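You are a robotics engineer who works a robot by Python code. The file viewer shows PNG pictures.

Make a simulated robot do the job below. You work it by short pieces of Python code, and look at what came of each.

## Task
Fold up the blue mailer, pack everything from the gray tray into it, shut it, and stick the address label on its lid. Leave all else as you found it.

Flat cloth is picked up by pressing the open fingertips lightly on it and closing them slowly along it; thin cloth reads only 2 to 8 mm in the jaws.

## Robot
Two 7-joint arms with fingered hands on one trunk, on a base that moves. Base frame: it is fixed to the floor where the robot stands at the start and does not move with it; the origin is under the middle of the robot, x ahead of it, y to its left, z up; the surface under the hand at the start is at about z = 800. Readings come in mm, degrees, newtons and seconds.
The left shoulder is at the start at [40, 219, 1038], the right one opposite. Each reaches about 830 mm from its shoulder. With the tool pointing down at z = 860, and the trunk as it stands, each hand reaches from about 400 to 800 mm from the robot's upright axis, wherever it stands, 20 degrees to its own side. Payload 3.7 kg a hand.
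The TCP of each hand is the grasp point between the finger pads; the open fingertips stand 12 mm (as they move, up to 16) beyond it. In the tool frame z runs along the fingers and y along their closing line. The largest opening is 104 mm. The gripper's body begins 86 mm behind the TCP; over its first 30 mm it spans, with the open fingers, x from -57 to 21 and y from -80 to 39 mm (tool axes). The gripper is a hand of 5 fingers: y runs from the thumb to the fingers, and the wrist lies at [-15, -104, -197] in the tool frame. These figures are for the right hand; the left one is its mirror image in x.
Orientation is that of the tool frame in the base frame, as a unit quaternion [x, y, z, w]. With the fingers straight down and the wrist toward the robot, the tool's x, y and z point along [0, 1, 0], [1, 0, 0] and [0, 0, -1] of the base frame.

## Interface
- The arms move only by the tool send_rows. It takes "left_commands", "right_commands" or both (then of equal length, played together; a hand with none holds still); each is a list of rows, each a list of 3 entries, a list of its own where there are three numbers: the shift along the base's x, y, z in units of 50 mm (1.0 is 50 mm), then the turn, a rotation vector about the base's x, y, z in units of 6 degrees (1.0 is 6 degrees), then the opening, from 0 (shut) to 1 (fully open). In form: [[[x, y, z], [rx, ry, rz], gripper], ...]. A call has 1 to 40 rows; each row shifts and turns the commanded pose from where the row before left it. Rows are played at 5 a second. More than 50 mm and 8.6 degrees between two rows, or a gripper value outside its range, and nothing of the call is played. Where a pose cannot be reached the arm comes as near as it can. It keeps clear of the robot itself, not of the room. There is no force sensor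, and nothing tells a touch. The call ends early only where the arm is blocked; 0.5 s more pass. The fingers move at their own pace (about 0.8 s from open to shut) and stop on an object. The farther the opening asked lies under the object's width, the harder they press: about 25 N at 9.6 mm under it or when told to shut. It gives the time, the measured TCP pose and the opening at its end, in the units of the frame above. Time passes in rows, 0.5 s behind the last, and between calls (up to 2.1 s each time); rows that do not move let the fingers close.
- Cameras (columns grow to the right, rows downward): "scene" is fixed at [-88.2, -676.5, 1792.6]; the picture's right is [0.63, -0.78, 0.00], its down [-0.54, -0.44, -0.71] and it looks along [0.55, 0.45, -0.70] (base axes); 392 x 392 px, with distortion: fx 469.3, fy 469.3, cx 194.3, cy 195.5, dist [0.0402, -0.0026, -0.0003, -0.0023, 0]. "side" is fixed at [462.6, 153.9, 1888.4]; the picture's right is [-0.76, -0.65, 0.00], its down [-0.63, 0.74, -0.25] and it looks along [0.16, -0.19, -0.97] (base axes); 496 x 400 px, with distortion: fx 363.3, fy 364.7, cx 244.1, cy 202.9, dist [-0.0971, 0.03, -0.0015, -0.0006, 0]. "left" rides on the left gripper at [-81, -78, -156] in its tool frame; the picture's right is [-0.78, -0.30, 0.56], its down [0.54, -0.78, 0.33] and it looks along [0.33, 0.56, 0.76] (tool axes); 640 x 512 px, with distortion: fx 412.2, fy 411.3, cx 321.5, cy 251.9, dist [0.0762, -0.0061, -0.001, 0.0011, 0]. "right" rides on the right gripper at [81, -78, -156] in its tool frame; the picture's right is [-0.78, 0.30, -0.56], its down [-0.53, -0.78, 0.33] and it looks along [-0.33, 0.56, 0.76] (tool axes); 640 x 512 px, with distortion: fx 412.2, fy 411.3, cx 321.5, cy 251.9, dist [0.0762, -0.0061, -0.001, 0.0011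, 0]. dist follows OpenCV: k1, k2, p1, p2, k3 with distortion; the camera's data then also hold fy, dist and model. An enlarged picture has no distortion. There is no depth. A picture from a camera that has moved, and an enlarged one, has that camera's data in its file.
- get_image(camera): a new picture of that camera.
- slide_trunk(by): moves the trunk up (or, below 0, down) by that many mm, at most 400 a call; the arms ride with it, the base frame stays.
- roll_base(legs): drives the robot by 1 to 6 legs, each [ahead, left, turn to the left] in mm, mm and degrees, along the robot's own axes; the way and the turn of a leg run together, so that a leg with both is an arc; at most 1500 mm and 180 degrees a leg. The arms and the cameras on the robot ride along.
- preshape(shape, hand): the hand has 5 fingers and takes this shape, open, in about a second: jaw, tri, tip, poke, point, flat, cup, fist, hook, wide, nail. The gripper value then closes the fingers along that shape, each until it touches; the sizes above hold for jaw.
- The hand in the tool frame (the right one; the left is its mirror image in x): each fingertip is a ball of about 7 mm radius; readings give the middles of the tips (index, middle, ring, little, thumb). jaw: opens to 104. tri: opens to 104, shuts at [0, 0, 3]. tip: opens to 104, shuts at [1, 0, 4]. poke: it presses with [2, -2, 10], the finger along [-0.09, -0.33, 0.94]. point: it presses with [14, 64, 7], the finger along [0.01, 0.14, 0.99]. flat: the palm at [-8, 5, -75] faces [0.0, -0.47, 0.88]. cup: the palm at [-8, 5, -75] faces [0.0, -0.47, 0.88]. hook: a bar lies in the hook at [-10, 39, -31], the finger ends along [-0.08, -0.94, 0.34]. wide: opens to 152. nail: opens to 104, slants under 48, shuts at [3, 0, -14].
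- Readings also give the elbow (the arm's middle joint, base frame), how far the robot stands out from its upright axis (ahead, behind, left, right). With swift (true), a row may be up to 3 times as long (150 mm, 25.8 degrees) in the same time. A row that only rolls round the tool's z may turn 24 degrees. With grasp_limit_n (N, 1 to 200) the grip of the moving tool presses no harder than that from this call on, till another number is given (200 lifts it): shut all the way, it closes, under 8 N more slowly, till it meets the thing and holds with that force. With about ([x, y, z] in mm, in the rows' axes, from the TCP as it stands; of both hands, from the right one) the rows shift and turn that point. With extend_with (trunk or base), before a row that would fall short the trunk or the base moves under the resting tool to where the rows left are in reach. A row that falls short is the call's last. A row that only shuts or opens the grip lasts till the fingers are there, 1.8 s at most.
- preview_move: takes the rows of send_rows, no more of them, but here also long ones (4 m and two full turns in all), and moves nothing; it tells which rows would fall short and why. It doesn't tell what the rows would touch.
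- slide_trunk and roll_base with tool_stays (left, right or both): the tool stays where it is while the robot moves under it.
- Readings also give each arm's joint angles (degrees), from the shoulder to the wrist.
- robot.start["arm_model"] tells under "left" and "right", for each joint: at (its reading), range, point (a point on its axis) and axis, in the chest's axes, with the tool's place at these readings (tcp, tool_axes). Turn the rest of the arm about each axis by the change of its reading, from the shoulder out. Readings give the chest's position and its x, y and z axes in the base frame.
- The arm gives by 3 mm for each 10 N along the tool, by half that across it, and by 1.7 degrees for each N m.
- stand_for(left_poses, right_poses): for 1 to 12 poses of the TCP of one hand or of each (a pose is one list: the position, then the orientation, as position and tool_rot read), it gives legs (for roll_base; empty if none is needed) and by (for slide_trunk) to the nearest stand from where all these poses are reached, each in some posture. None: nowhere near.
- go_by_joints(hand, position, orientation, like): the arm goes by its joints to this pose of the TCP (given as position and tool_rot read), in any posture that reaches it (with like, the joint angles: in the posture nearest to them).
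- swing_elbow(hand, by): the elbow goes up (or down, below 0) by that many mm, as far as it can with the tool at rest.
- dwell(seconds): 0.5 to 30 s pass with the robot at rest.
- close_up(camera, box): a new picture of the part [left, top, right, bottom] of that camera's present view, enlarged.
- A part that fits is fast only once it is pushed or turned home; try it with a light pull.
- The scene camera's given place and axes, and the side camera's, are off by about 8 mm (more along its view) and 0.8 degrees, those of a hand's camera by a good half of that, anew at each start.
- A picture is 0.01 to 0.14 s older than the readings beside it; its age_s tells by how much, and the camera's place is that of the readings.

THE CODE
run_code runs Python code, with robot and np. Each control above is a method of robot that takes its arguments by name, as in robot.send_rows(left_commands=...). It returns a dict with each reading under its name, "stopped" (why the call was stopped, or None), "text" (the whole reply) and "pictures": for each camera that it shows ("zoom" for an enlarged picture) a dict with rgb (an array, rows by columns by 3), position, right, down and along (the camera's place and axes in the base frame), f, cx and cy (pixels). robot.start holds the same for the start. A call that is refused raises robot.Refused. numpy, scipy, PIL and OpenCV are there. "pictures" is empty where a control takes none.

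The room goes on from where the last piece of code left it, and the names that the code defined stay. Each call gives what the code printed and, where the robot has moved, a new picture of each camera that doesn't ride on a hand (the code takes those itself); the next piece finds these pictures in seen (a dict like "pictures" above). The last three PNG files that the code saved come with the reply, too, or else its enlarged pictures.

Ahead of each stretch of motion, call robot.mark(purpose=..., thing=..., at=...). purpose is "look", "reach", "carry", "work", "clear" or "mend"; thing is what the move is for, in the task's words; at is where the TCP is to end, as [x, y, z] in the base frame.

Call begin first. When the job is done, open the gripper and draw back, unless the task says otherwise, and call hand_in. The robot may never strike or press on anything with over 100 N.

Request:
begin()

```text
The code runs in /workdir/runs/start0.
time_s: 0.0
left_position: [497.1, 154.3, 1090.2]
left_tool_rot: [0.707, 0.707, -0.001, -0.001]
left_gripper_width: 103.5
left_shape: jaw
left_fingertips: [[-5.9, 58.4, 2.6], [10.9, 59.7, 3.7], [28.7, 59.9, 0.1], [43.2, 56.7, -19.1], [-0.1, -59.6, 3.0]]
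left_joint angles: [97.1, 30.6, -49.0, 97.0, 65.1, -115.3, 51.4]
left_elbow: [316.9, 369.0, 1086.4]
right_position: [459.6, -304.4, 1029.1]
right_tool_rot: [0.707, 0.707, 0.0, -0.001]
right_gripper_width: 103.6
right_shape: jaw
right_fingertips: [[5.7, 58.3, 3.7], [-11.0, 59.0, 4.7], [-28.1, 59.9, 0.2], [-43.0, 57.0, -19.1], [-0.1, -59.0, 1.7]]
right_joint angles: [73.6, 51.3, -25.7, 110.9, 65.5, -115.2, 35.9]
right_elbow: [242.5, -461.1, 998.3]
trunk travel left (down, up): [-275.0, 196.0]
robot x, y, heading: [0.1, 1.6, -0.1]
stands out: [574.0, 409.0, 445.0, 541.0]
chest position: [2.5, -0.2, 1037.7]
chest axes: [[1.0, 0.0, -0.0018], [0.0, 1.0, 0.0007], [0.0018, -0.0007, 1.0]]
at 0 s; pictures: scene, side
```

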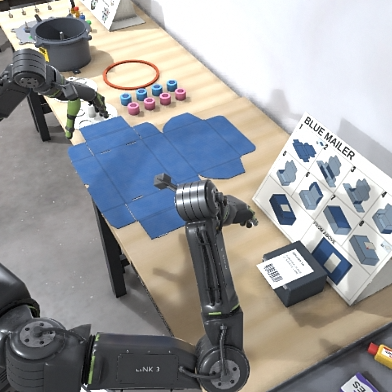

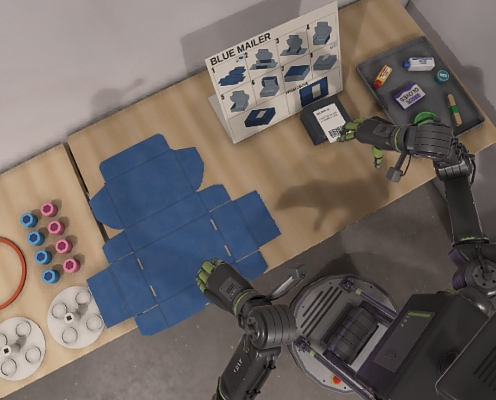

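```python
from PIL import Image
import cv2, json
def save(p,name):
    Image.fromarray(p['rgb']).save(name)
print(robot.start.keys())
print({k:v for k,v in robot.start['pictures']['side'].items() if k!='rgb'})
print(robot.start['arm_model'])
r=robot.close_up(camera='side',box=[195,0,355,150]); p=r['pictures']['zoom']; print(p['rgb'].shape); save(p,'a.png')
r=robot.close_up(camera='scene',box=[250,105,392,305]); p=r['pictures']['zoom']; print(p['rgb'].shape); save(p,'b.png')
r=robot.close_up(camera='side',box=[70,115,300,345]); p=r['pictures']['zoom']; print(p['rgb'].shape); save(p,'c.png')
print({k:v for k,v in p.items() if k!='rgb'})
```

```text
dict_keys(['stopped', 'text', 'time_s', 'left_position', 'left_tool_rot', 'left_gripper_width', 'left_shape', 'left_fingertips', 'left_joint angles', 'left_elbow', 'right_position', 'right_tool_rot', 'right_gripper_width', 'right_shape', 'right_fingertips', 'right_joint angles', 'right_elbow', 'trunk travel left (down, up)', 'robot x, y, heading', 'stands out', 'chest position', 'chest axes', 'pictures', 'arm_model'])
{'position': array([ 462.6,  153.9, 1888.4]), 'right': array([-0.7637, -0.6455,  0.    ]), 'down': array([-0.6257,  0.7403, -0.2458]), 'along': array([ 0.1587, -0.1877, -0.9693]), 'f': 363.3, 'cx': 244.1, 'cy': 202.9, 'fy': 364.7, 'dist': array([-0.0971,  0.03  , -0.0015, -0.0006,  0.    ]), 'model': 'radial', 'age_s': 0.04}
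{'left': {'at': [97.09, 30.65, -48.95, 97.02, 65.14, -115.26, 51.35], 'range': [[-66.0, 170.0], [-23.0, 147.0], [-147.0, 147.0], [2.0, 144.0], [-164.0, 164.0], [-115.0, 115.0], [-172.0, 172.0]], 'point': [[38.2, 151.3, 0.6], [38.2, 219.9, 0.5], [119.4, 268.4, 10.7], [314.9, 368.6, 48.5], [350.7, 311.0, 116.3], [389.0, 170.5, 252.0], [422.2, 170.4, 208.1]], 'axis': [[0.0, -1.0, 0.0007], [-0.1252, 0.0007, 0.9921], [-0.8536, -0.5098, -0.1073], [0.4265, -0.5654, -0.706], [-0.1927, 0.7058, -0.6817], [-0.6225, -0.6249, -0.4711], [-0.6038, 0.0005, 0.7971]], 'slides': [False, False, False, False, False, False, False], 'tcp': [494.0, 155.3, 55.0], 'tool_axes': [[-0.0001, 1.0, -0.0007], [1.0, 0.0001, 0.0025], [0.0025, -0.0007, -1.0]]}, 'right': {'at': [73.6, 51.31, -25.72, 110.87, 65.48, -115.23, 35.95], 'range': [[-66.0, 170.0], [-23.0, 147.0], [-147.0, 147.0], [2.0, 144.0], [-164.0, 164.0], [-115.0, 115.0], [-172.0, 172.0]], 'point': [[38.2, -149.9, 0.8], [38.2, -218.4, 0.8], [95.3, -292.7, -15.8], [240.1, -460.6, -39.3], [286.0, -423.4, 36.1], [350.9, -317.4, 191.7], [384.2, -317.5, 147.8]], 'axis': [[0.0, -1.0, 0.0007], [-0.2807, -0.0007, -0.9598], [0.6, -0.7806, -0.1749], [-0.5531, -0.5628, 0.6143], [0.3263, 0.5322, 0.7812], [0.4679, -0.809, 0.3557], [0.6039, -0.0011, -0.7971]], 'slides': [False, False, False, False, False, False, False], 'tcp': [455.9, -302.7, -5.3], 'tool_axes': [[0.0, 1.0, -0.0014], [1.0, 0.0, 0.0026], [0.0026, -0.0014, -1.0]]}}
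(394, 496, 3)
(392, 392, 3)
(394, 496, 3)
{'position': array([ 462.6,  153.9, 1888.4]), 'right': array([-0.7637, -0.6455,  0.    ]), 'down': array([-0.6257,  0.7403, -0.2458]), 'along': array([ 0.1587, -0.1877, -0.9693]), 'f': 605.4, 'cx': 350.8, 'cy': 149.3, 'age_s': 0.04}
at 0 s; pictures: a.png, b.png, c.png
```

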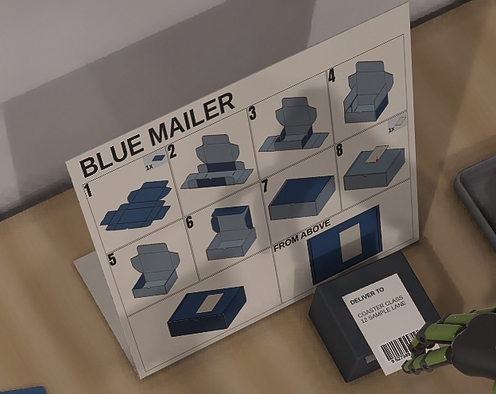

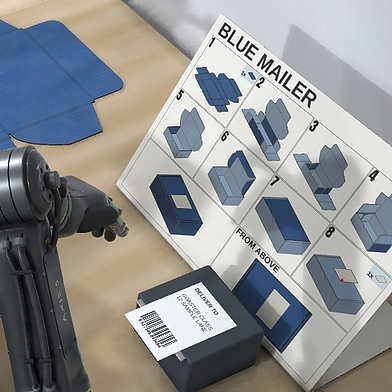

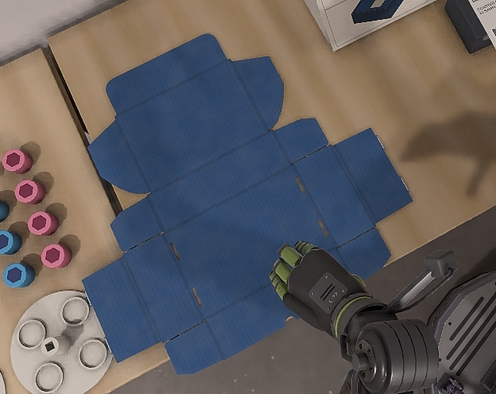

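```python
def zoom(cam,box,name=None,scale=2):
    r=robot.close_up(camera=cam,box=box); p=r['pictures']['zoom']
    if name:
        im=Image.fromarray(p['rgb']); im=im.resize((im.width*scale,im.height*scale),Image.LANCZOS); im.save(name)
    return p
def img(cam,name=None):
    r=robot.get_image(camera=cam); p=r['pictures'][cam]
    if name: save(p,name)
    return p
zoom('side',[212,40,292,104],'a.png')
zoom('side',[268,15,348,79],'b.png')
img('right','c.png');
```

```text
at 0 s; pictures: a.png, b.png, c.png
```

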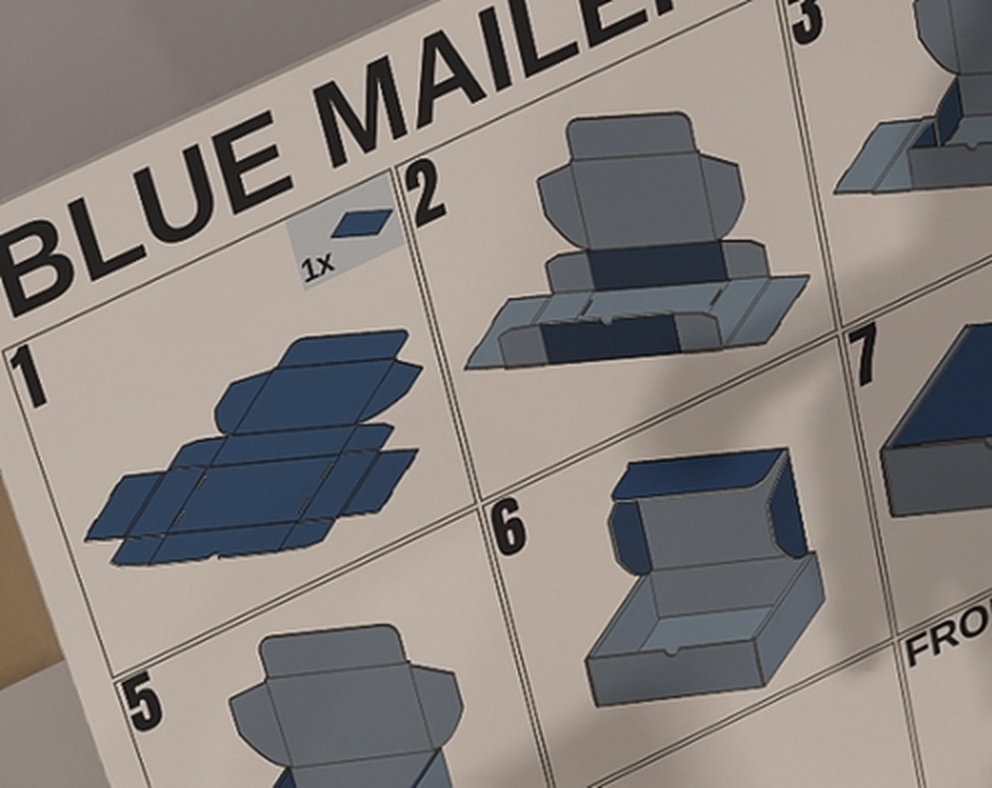

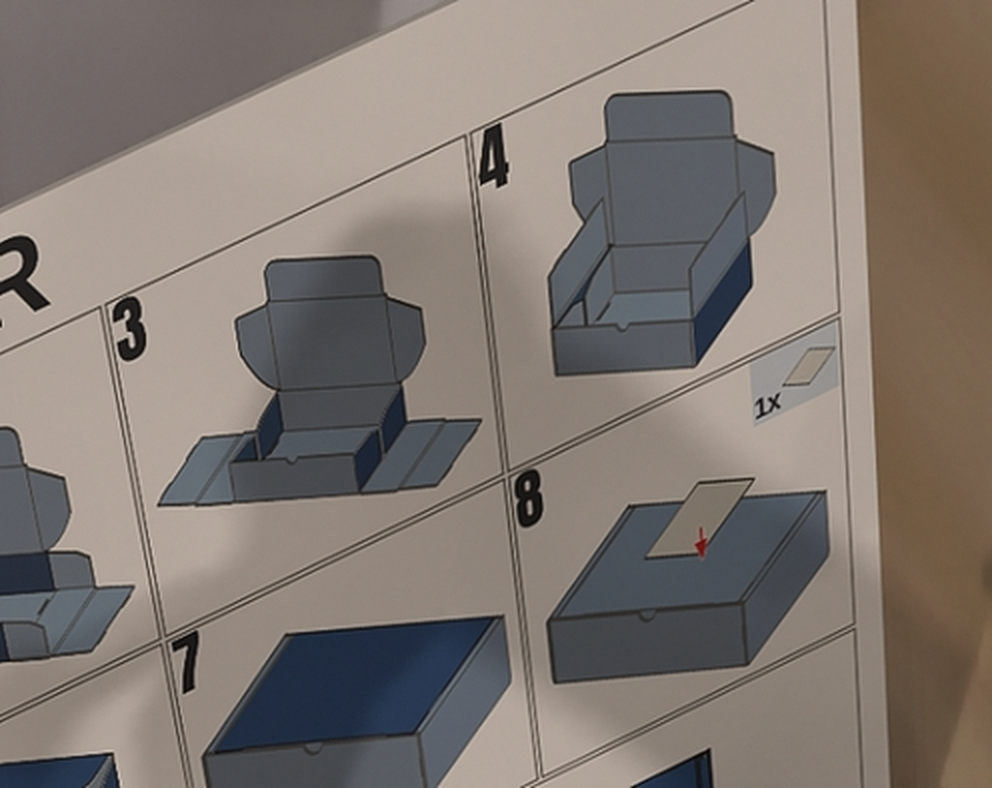

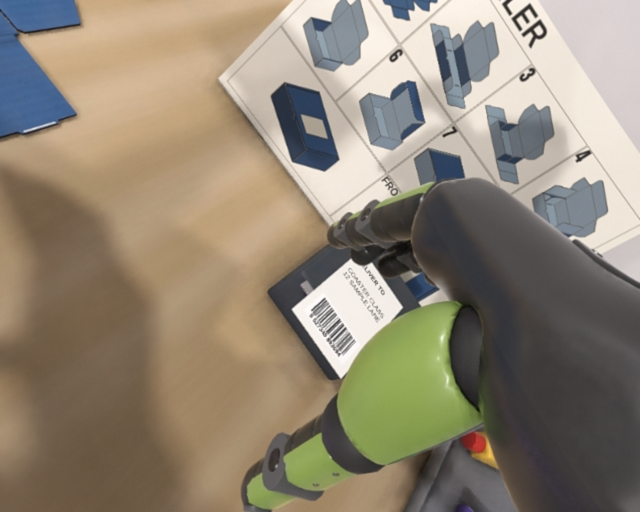

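```python
zoom('side',[222,72,342,148],'a.png')
zoom('side',[355,30,490,150],'b.png')
img('left','c.png');
```

```text
at 0 s; pictures: a.png, b.png, c.png
```

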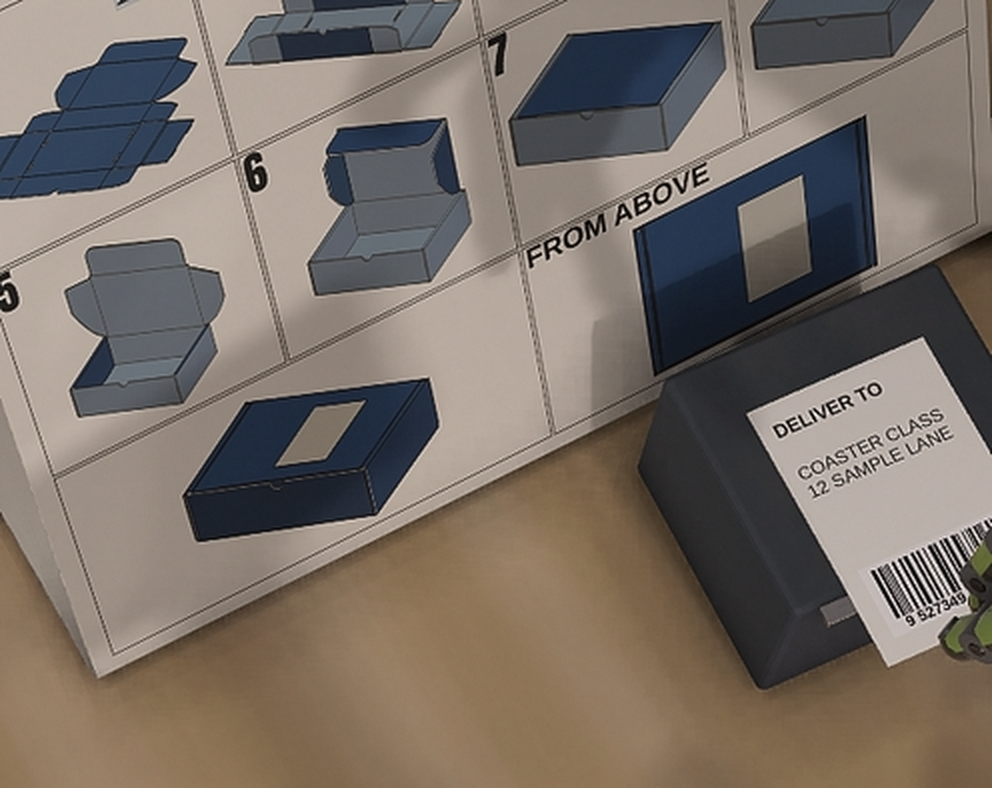

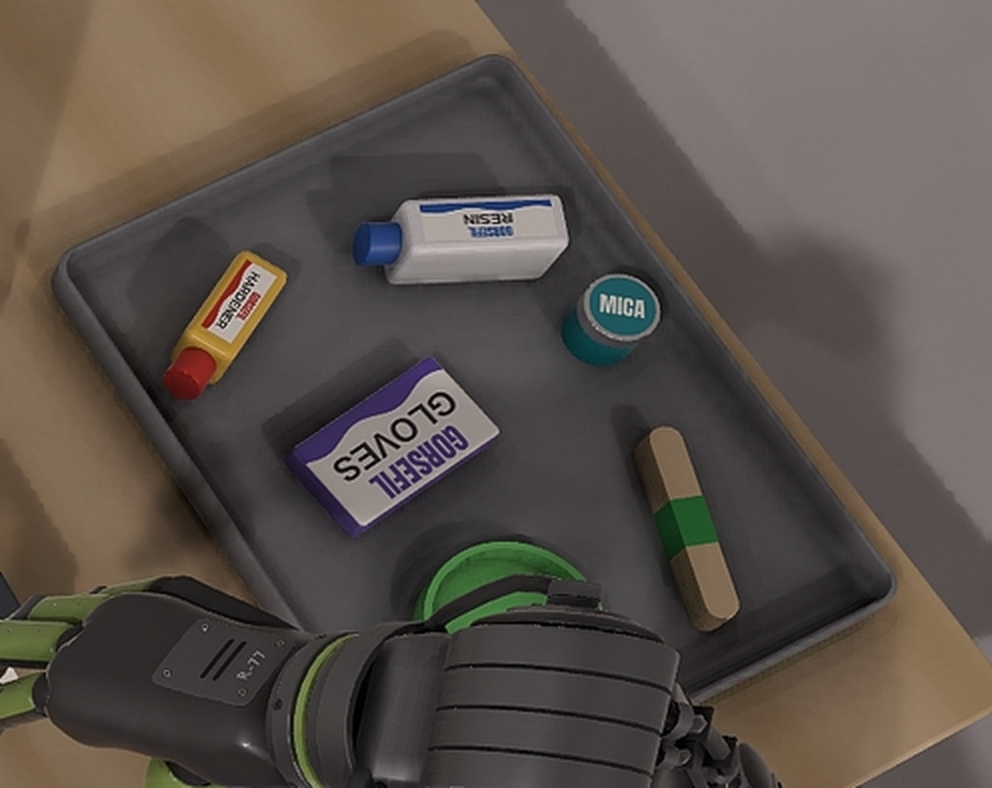

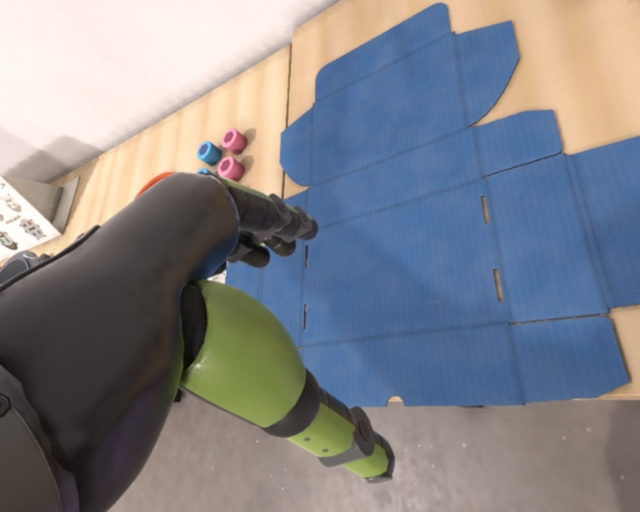

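```python
from scipy.spatial.transform import Rotation as Rot
def camR(p): return np.array([p['right'],p['down'],p['along']],float)
def proj(p,X):
    X=np.asarray(X,float); sh=X.shape[:-1]
    c=(X.reshape(-1,3)-np.array(p['position']))@camR(p).T
    x=c[:,0]/c[:,2]; y=c[:,1]/c[:,2]
    if 'dist' in p and p['dist'] is not None:
        k1,k2,p1,p2,k3=p['dist']; r2=x*x+y*y
        d=1+k1*r2+k2*r2**2+k3*r2**3
        x,y=x*d+2*p1*x*y+p2*(r2+2*x*x), y*d+p1*(r2+2*y*y)+2*p2*x*y
    u=p['f']*x+p['cx']; v=p.get('fy',p['f'])*y+p['cy']
    u[c[:,2]<=0]=-1e4
    return np.stack([u,v],-1).reshape(sh+(2,))
def ray(p,uv):
    K=np.array([[p['f'],0,p['cx']],[0,p.get('fy',p['f']),p['cy']],[0,0,1]])
    d=np.array(p['dist'],float) if 'dist' in p else np.zeros(5)
    n=cv2.undistortPoints(np.array([[uv]],float),K,d)[0,0]
    v=camR(p).T@np.array([n[0],n[1],1]); return np.array(p['position'],float),v/np.linalg.norm(v)
def onz(p,uv,z):
    o,v=ray(p,uv); return o+v*(z-o[2])/v[2]
def tri(*obs):
    A=np.zeros((3,3));b=np.zeros(3);R=[]
    for p,uv in obs:
        o,v=ray(p,uv); M=np.eye(3)-np.outer(v,v); A+=M;b+=M@o;R.append((o,M))
    X=np.linalg.solve(A,b); return X,[float(np.linalg.norm(M@(X-o))) for o,M in R]
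from PIL import ImageDraw
def topview(p,z,xr,yr,s=1.5,name=None,grid=50):
    # picture: up=+x, left=+y
    xs=np.arange(xr[1],xr[0],-1/s); ys=np.arange(yr[1],yr[0],-1/s)
    G=np.stack(list(np.meshgrid(xs,ys,indexing='ij'))+[np.full((len(xs),len(ys)),float(z))],-1)
    uv=proj(p,G).astype(np.float32)
    out=cv2.remap(p['rgb'],uv[...,0],uv[...,1],cv2.INTER_CUBIC)
    im=Image.fromarray(out); d=ImageDraw.Draw(im)
    if grid:
        for x in range(int(np.ceil(xr[0]/grid))*grid,int(xr[1])+1,grid):
            d.text((2,(xr[1]-x)*s),str(x),fill=(255,255,0))
            for y in range(int(np.ceil(yr[0]/grid))*grid,int(yr[1])+1,grid):
                u=(yr[1]-y)*s;v=(xr[1]-x)*s
                d.line([u-3,v,u+3,v],fill=(255,255,0)); d.line([u,v-3,u,v+3],fill=(255,255,0))
        for y in range(int(np.ceil(yr[0]/grid))*grid,int(yr[1])+1,grid):
            d.text(((yr[1]-y)*s,2),str(y),fill=(255,255,0))
    if name: im.save(name)
    return im
S0=img('side');C0=img('scene');L0=img('left');R0=img('right')
Sz=zoom('side',[70,115,300,345])
topview(Sz,800,[400,1000],[-100,620],1.4,'a.png')
topview(L0,800,[400,1000],[-100,620],1.4,'b.png')
Cz=zoom('scene',[60,80,270,260])
topview(Cz,800,[400,1000],[-100,620],1.4,'c.png');
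```

```text
at 0 s; pictures: a.png, b.png, c.png
```

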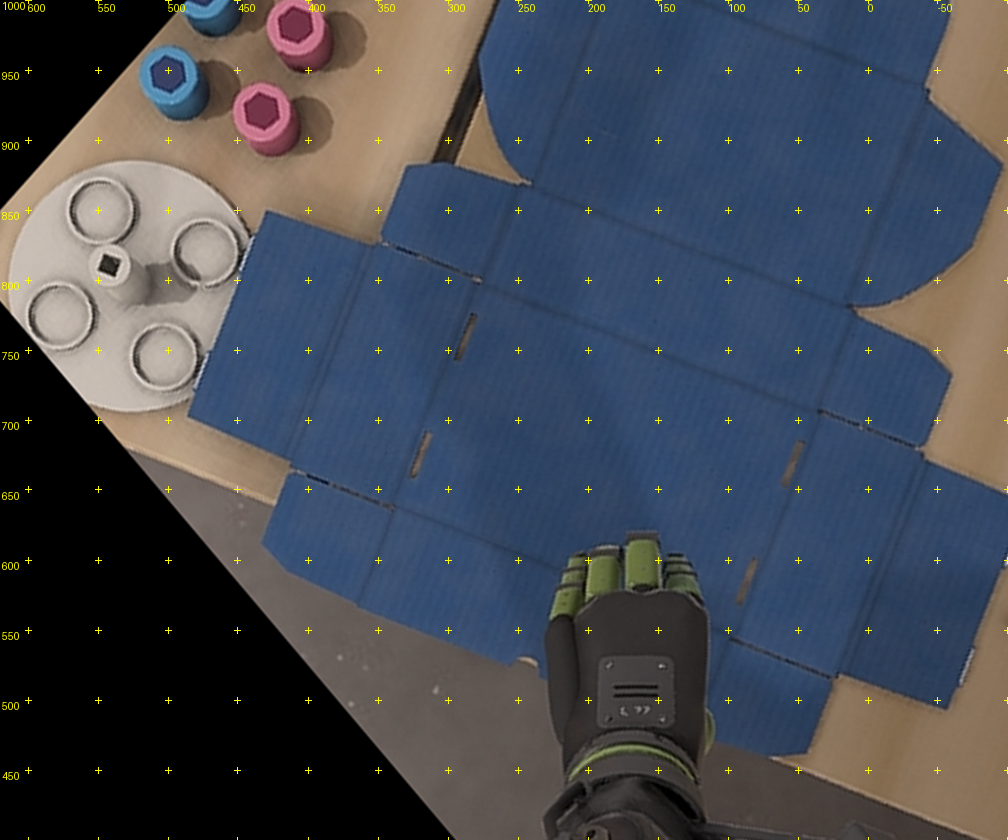

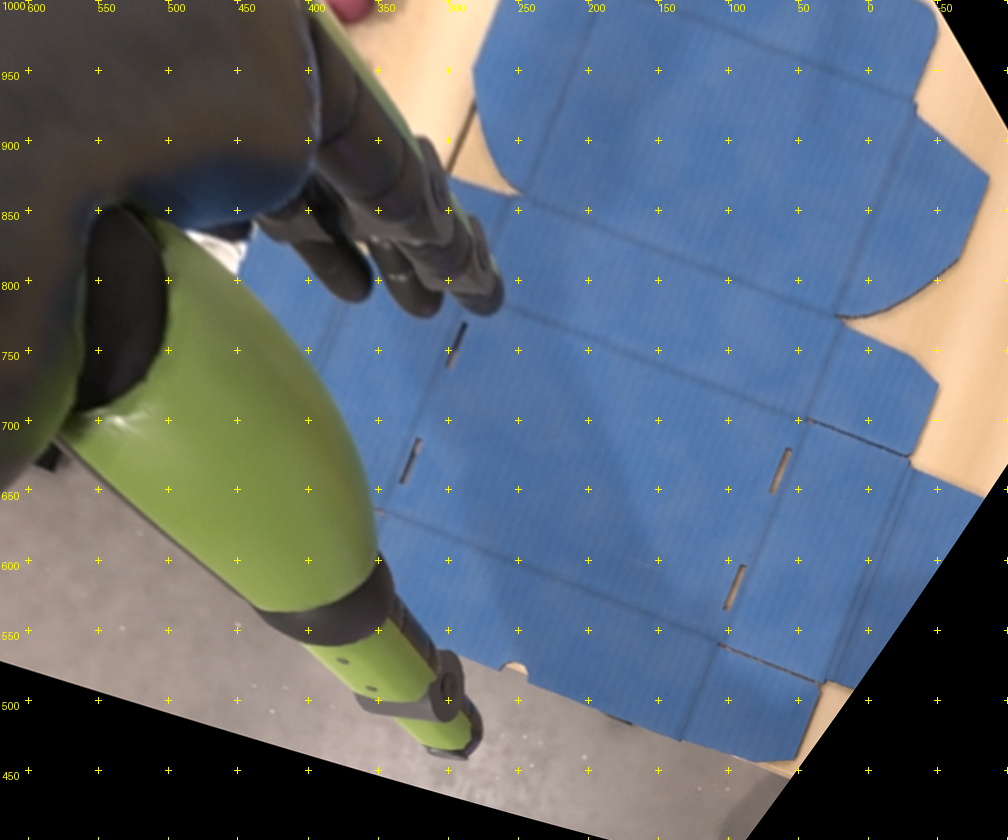

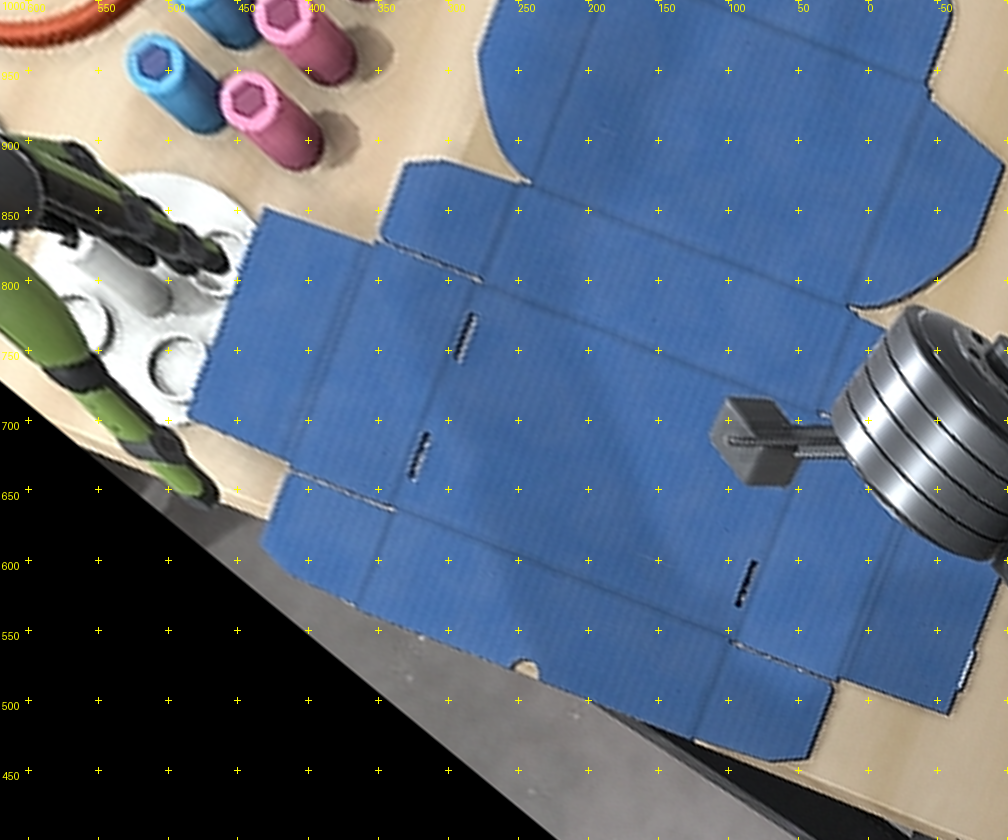

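```python
Z1=zoom('side',[30,240,170,352],'a.png')
Z2=zoom('scene',[50,85,150,185],'b.png')
Z3=zoom('left',[400,90,640,420],'c.png',1)
print(Z3['rgb'].shape)
```

```text
(512, 640, 3)
at 0 s; pictures: a.png, b.png, c.png
```

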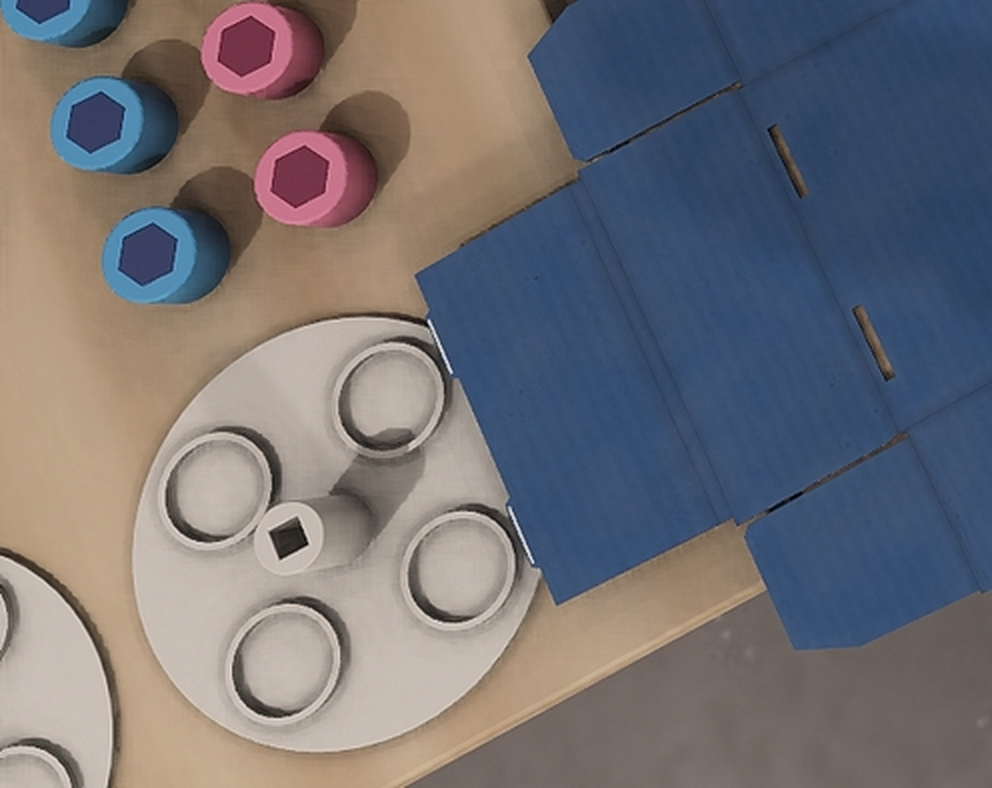

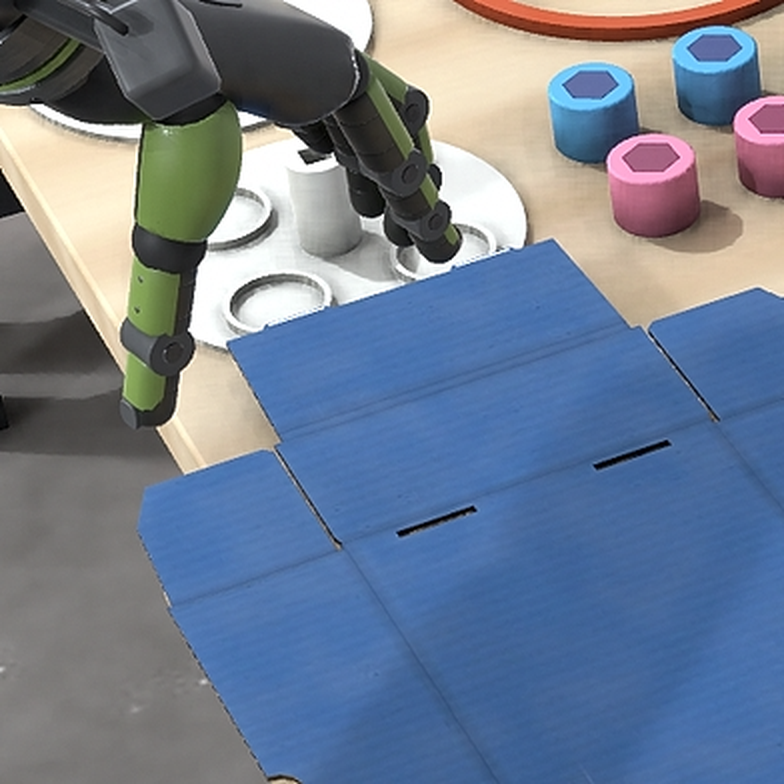

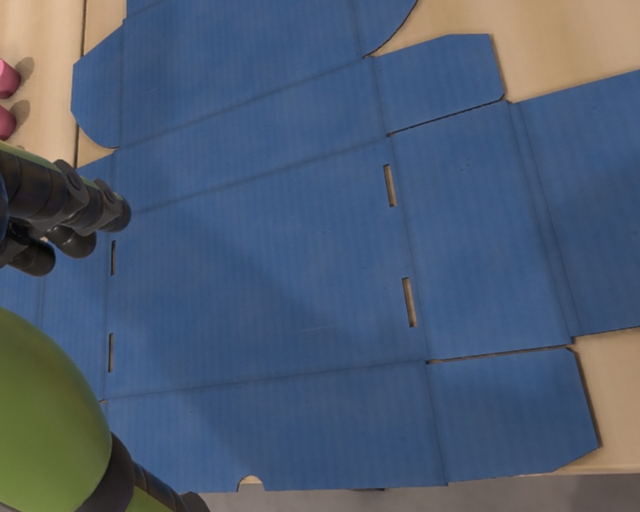

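```python
pairs={'Lwing far corner':((415,274),(553,239)),'Lwing near corner':((557,604),(227,343)),
'floor LF':((906,436),(341,549)),'floor LB':((741,85),(719,421)),
'disc hub top':((289,538),(316,152)),'ring':((461,568),(280,302)),'pink top':((300,176),(651,157)),'blue top':((148,253),(591,84)),
'ear':((748,536),(274,450))}
for k,(a,b) in pairs.items():
    X,e=tri((Z1,np.array(a)/2-.25),(Z2,np.array(b)/2-.25)); print(k,X.round(1),np.round(e,1))
def planeview(p,O,ex,ey,xr,yr,s=1.5,name=None,grid=50):
    # picture: right=+ex, up=+ey
    O,ex,ey=[np.array(a,float) for a in (O,ex,ey)]
    xs=np.arange(xr[0],xr[1],1/s); ys=np.arange(yr[1],yr[0],-1/s)
    G=O+xs[None,:,None]*ex+ys[:,None,None]*ey
    ps=p if isinstance(p,list) else [p]
    out=np.zeros(G.shape,np.uint8)
    for q in ps:
        uv=proj(q,G).astype(np.float32)
        o=cv2.remap(q['rgb'],uv[...,0],uv[...,1],cv2.INTER_CUBIC)
        m=(uv[...,0]>1)&(uv[...,0]<q['rgb'].shape[1]-2)&(uv[...,1]>1)&(uv[...,1]<q['rgb'].shape[0]-2)
        out[m]=o[m]
    im=Image.fromarray(out); d=ImageDraw.Draw(im)
    if grid:
        gx=range(int(np.ceil(xr[0]/grid))*grid,int(xr[1])+1,grid); gy=range(int(np.ceil(yr[0]/grid))*grid,int(yr[1])+1,grid)
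        for y in gy:
            d.text((2,(yr[1]-y)*s),str(y),fill=(255,255,0))
            for x in gx:
                u=(x-xr[0])*s;v=(yr[1]-y)*s
                d.line([u-2,v,u+2,v],fill=(255,255,0)); d.line([u,v-2,u,v+2],fill=(255,255,0))
        for x in gx: d.text(((x-xr[0])*s,2),str(x),fill=(255,255,0))
    if name: im.save(name)
    return im
def tiles(cam,box,n,m):
    l,t,r,b=box; w=(r-l)/n;h=(b-t)/m; out=[]
    H,W=(400,496) if cam=='side' else (392,392) if cam=='scene' else (512,640)
    for i in range(n):
        for j in range(m):
            out.append(zoom(cam,[max(0,l+i*w-3),max(0,t+j*h-3),min(W,l+(i+1)*w+3),min(H,t+(j+1)*h+3)]))
    return out
TS=[S0]+tiles('side',[70,115,300,345],2,3)
th=np.radians(-21.0)
ev=np.array([np.cos(th),np.sin(th),0]); eu=np.array([np.sin(th),-np.cos(th),0])
planeview(TS,[673,188,802],eu,ev,[-330,330],[-200,440],1.8,'a.png');
planeview([S0]+tiles('side',[0,0,496,400],3,3),[673,188,800],eu,ev,[-700,1400],[-700,700],0.6,'b.png',100);
```

```text
Lwing far corner [850.1 429.1 800.8] [1. 1.]
Lwing near corner [702.7 486.3 799.6] [0.5 0.5]
floor LF [636.8 339.5 798.7] [0.8 0.8]
floor LB [799.8 276.4 798.9] [1.6 1.6]
disc hub top [800.9 530.2 831.5] [1.3 1.3]
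ring [748.5 506.3 787.1] [1.1 1.1]
pink top [916.6 429.9 810.8] [1.3 1.3]
blue top [942.6 495.7 811.6] [1.3 1.3]
ear [661.7 412.2 799.8] [2.9 2.9]
at 0 s; pictures: a.png, b.png
```

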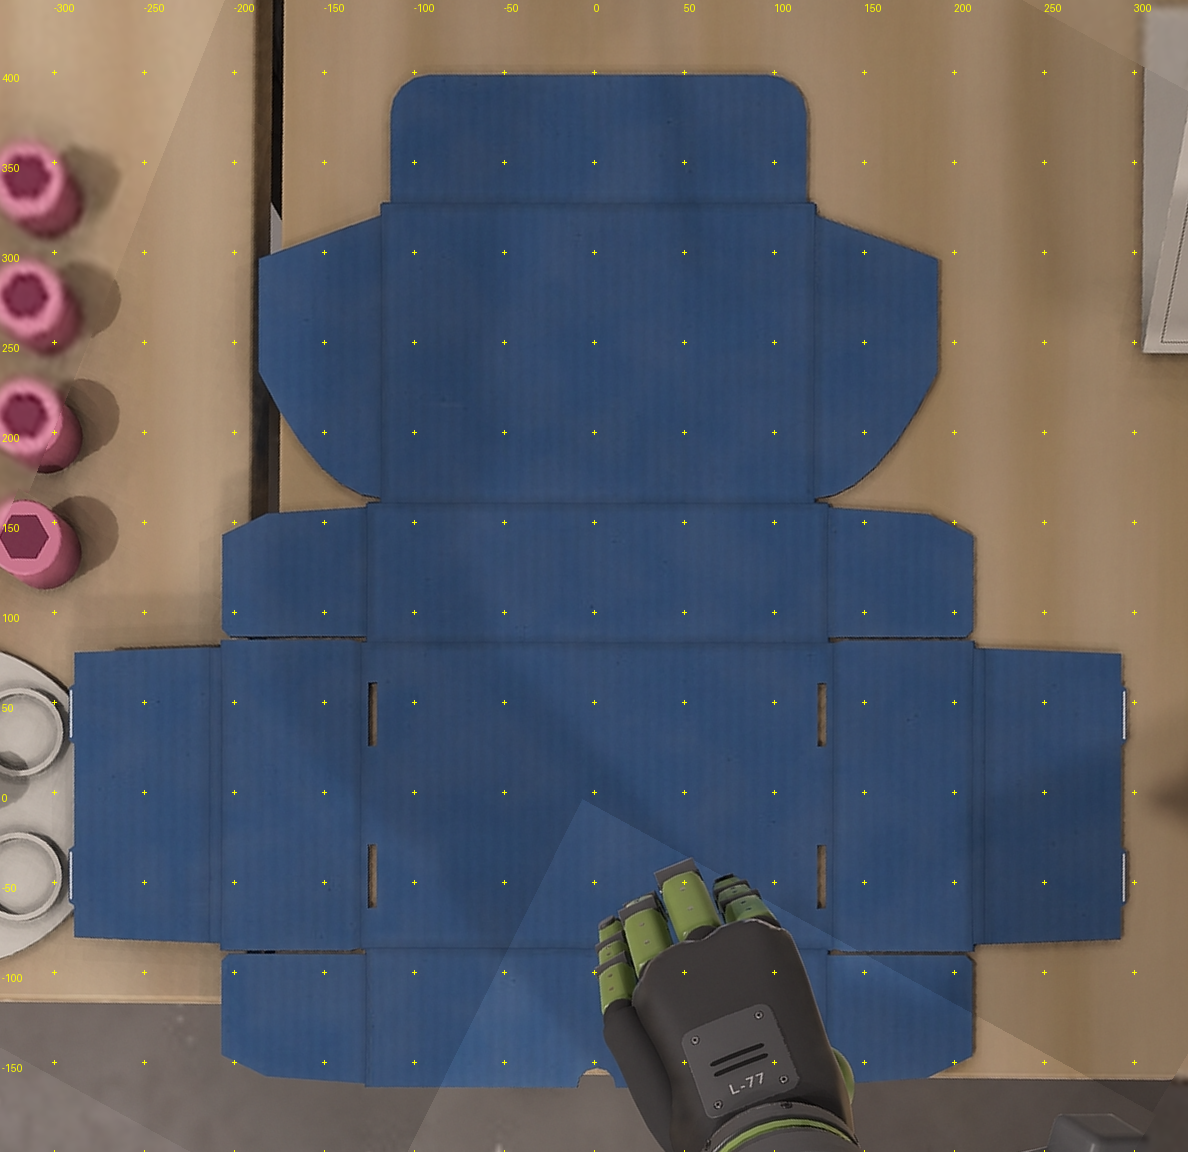

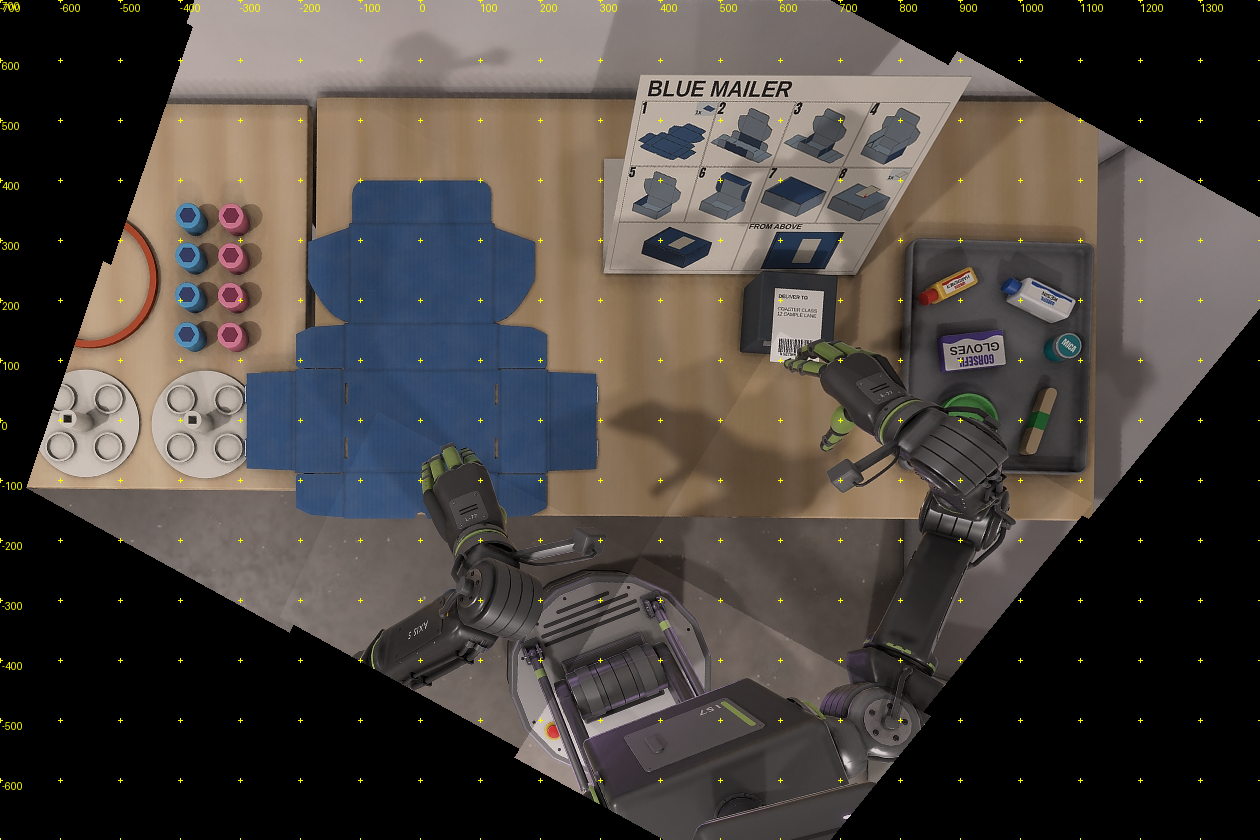

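```python
st=robot.start
def pose(s,h): return np.array(s[h+'_position'],float),Rot.from_quat(s[h+'_tool_rot'])
P,Q=pose(st,'left'); M=Q.as_matrix()
TC=[C0]+tiles('scene',[0,40,130,160],2,2)
planeview(TC,P+M[:,0]*(-3),M[:,1],-M[:,2],[-200,120],[-40,280],3,'a.png',20);
TH=[S0]+tiles('side',[180,240,320,400],2,2)
planeview(TH,P+np.array([0,0,110]),-M[:,0],M[:,1],[-140,160],[-220,100],3,'b.png',20);
zoom('scene',[150,160,270,280],'c.png')
print(robot.preview_move.__doc__, [a for a in dir(robot) if not a.startswith('_')])
```

```text
None ['Refused', 'start']
at 0 s; pictures: a.png, b.png, c.png
```

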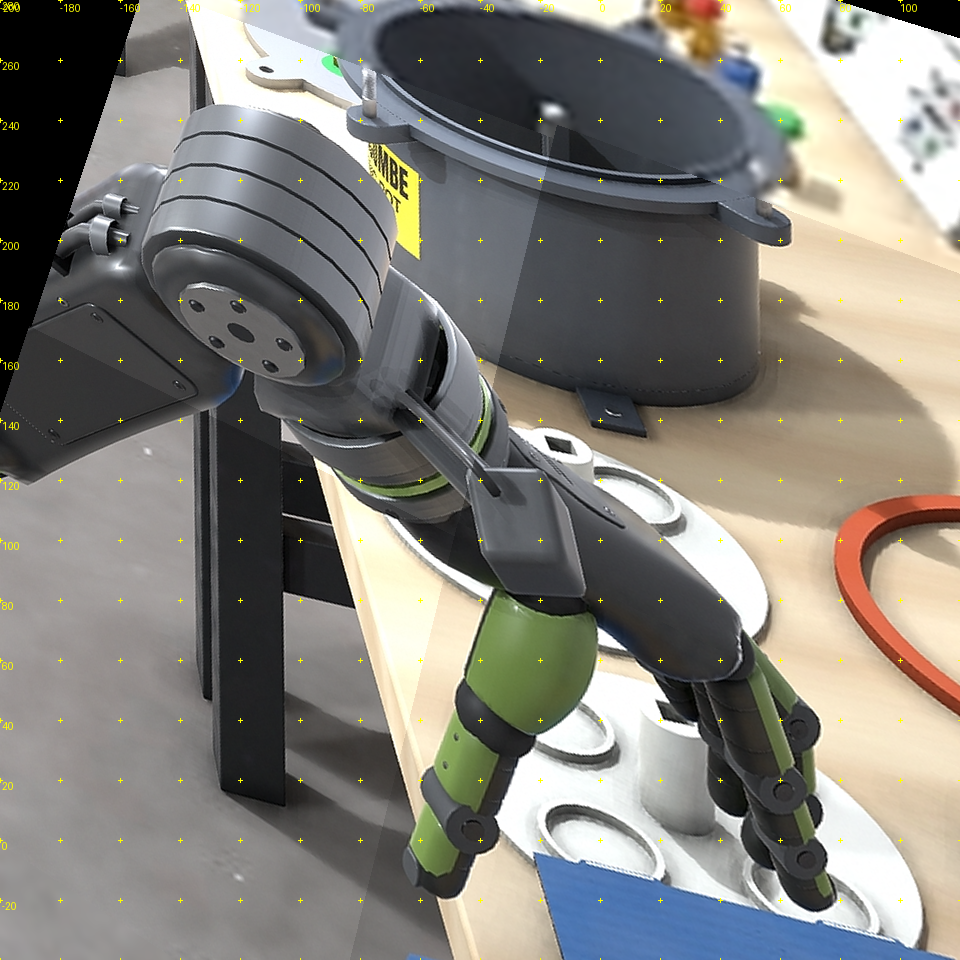

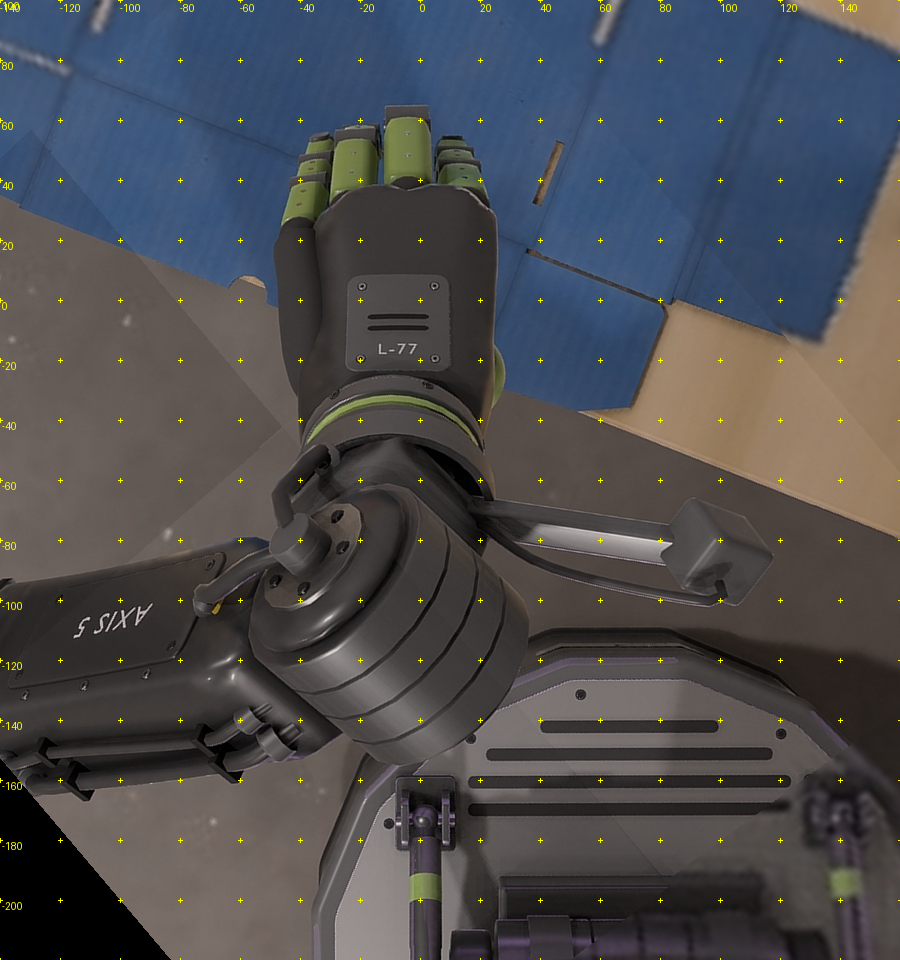

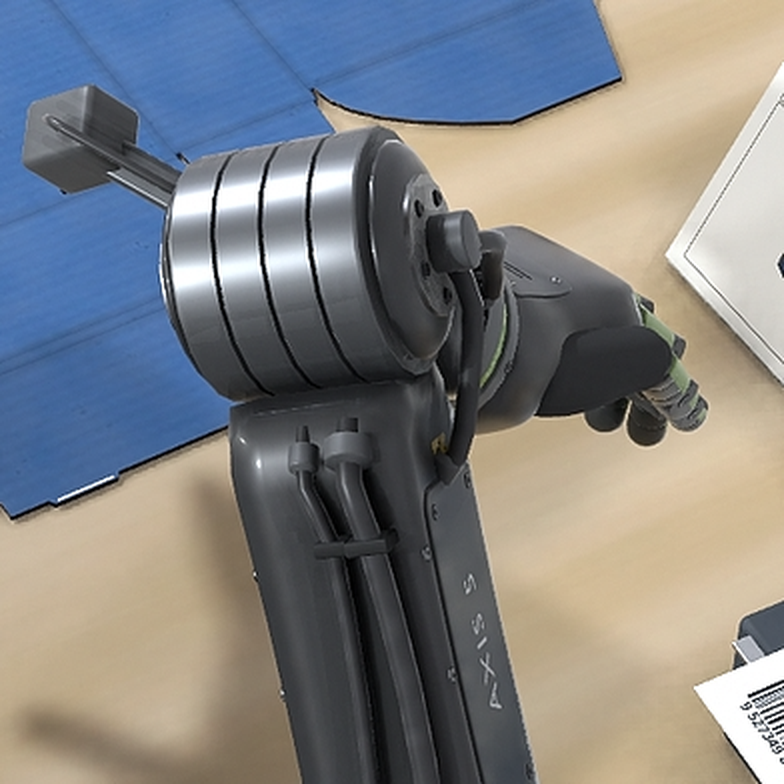

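```python
def tipsW(s,h):
    P,Q=pose(s,h); return P+Q.apply(np.array(s[h+'_fingertips'],float))
def drawpts(p,pts,rad=7,scale=2,col=(255,0,0),im=None):
    if im is None: im=Image.fromarray(p['rgb']).resize((p['rgb'].shape[1]*scale,p['rgb'].shape[0]*scale),Image.LANCZOS)
    d=ImageDraw.Draw(im)
    for X in pts:
        u,v=(proj(p,X)+.5)*scale-.5; r=rad*p['f']/((X-p['position'])@p['along'])*scale
        d.ellipse([u-r,v-r,u+r,v+r],outline=col)
    return im
def zoomat(cam,X,half):
    base={'side':S0,'scene':C0}.get(cam) or img(cam)
    u,v=proj(base,np.array(X,float)); H,W=base['rgb'].shape[:2]
    hv=half*H/W
    u=np.clip(u,half,W-half); v=np.clip(v,hv,H-hv)
    return zoom(cam,[float(u-half),float(v-hv),float(u+half),float(v+hv)])
def montage(ims,name,cols=2):
    w=max(i.width for i in ims);h=max(i.height for i in ims);rows=(len(ims)+cols-1)//cols
    M=Image.new('RGB',(w*cols,h*rows))
    for k,i in enumerate(ims): M.paste(i,((k%cols)*w,(k//cols)*h))
    M.save(name)
tl=tipsW(st,'left');tr=tipsW(st,'right')
A1=zoomat('scene',tl.mean(0),33);A2=zoomat('scene',tr.mean(0),33)
B1=zoomat('side',tl.mean(0),42);B2=zoomat('side',tr.mean(0),42)
montage([drawpts(A1,tl),drawpts(A2,tr)],'a.png')
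montage([drawpts(B1,tl),drawpts(B2,tr)],'b.png')
montage([drawpts(L0,tl,scale=1),drawpts(R0,tr,scale=1)],'c.png')
```

```text
at 0 s; pictures: a.png, b.png, c.png
```

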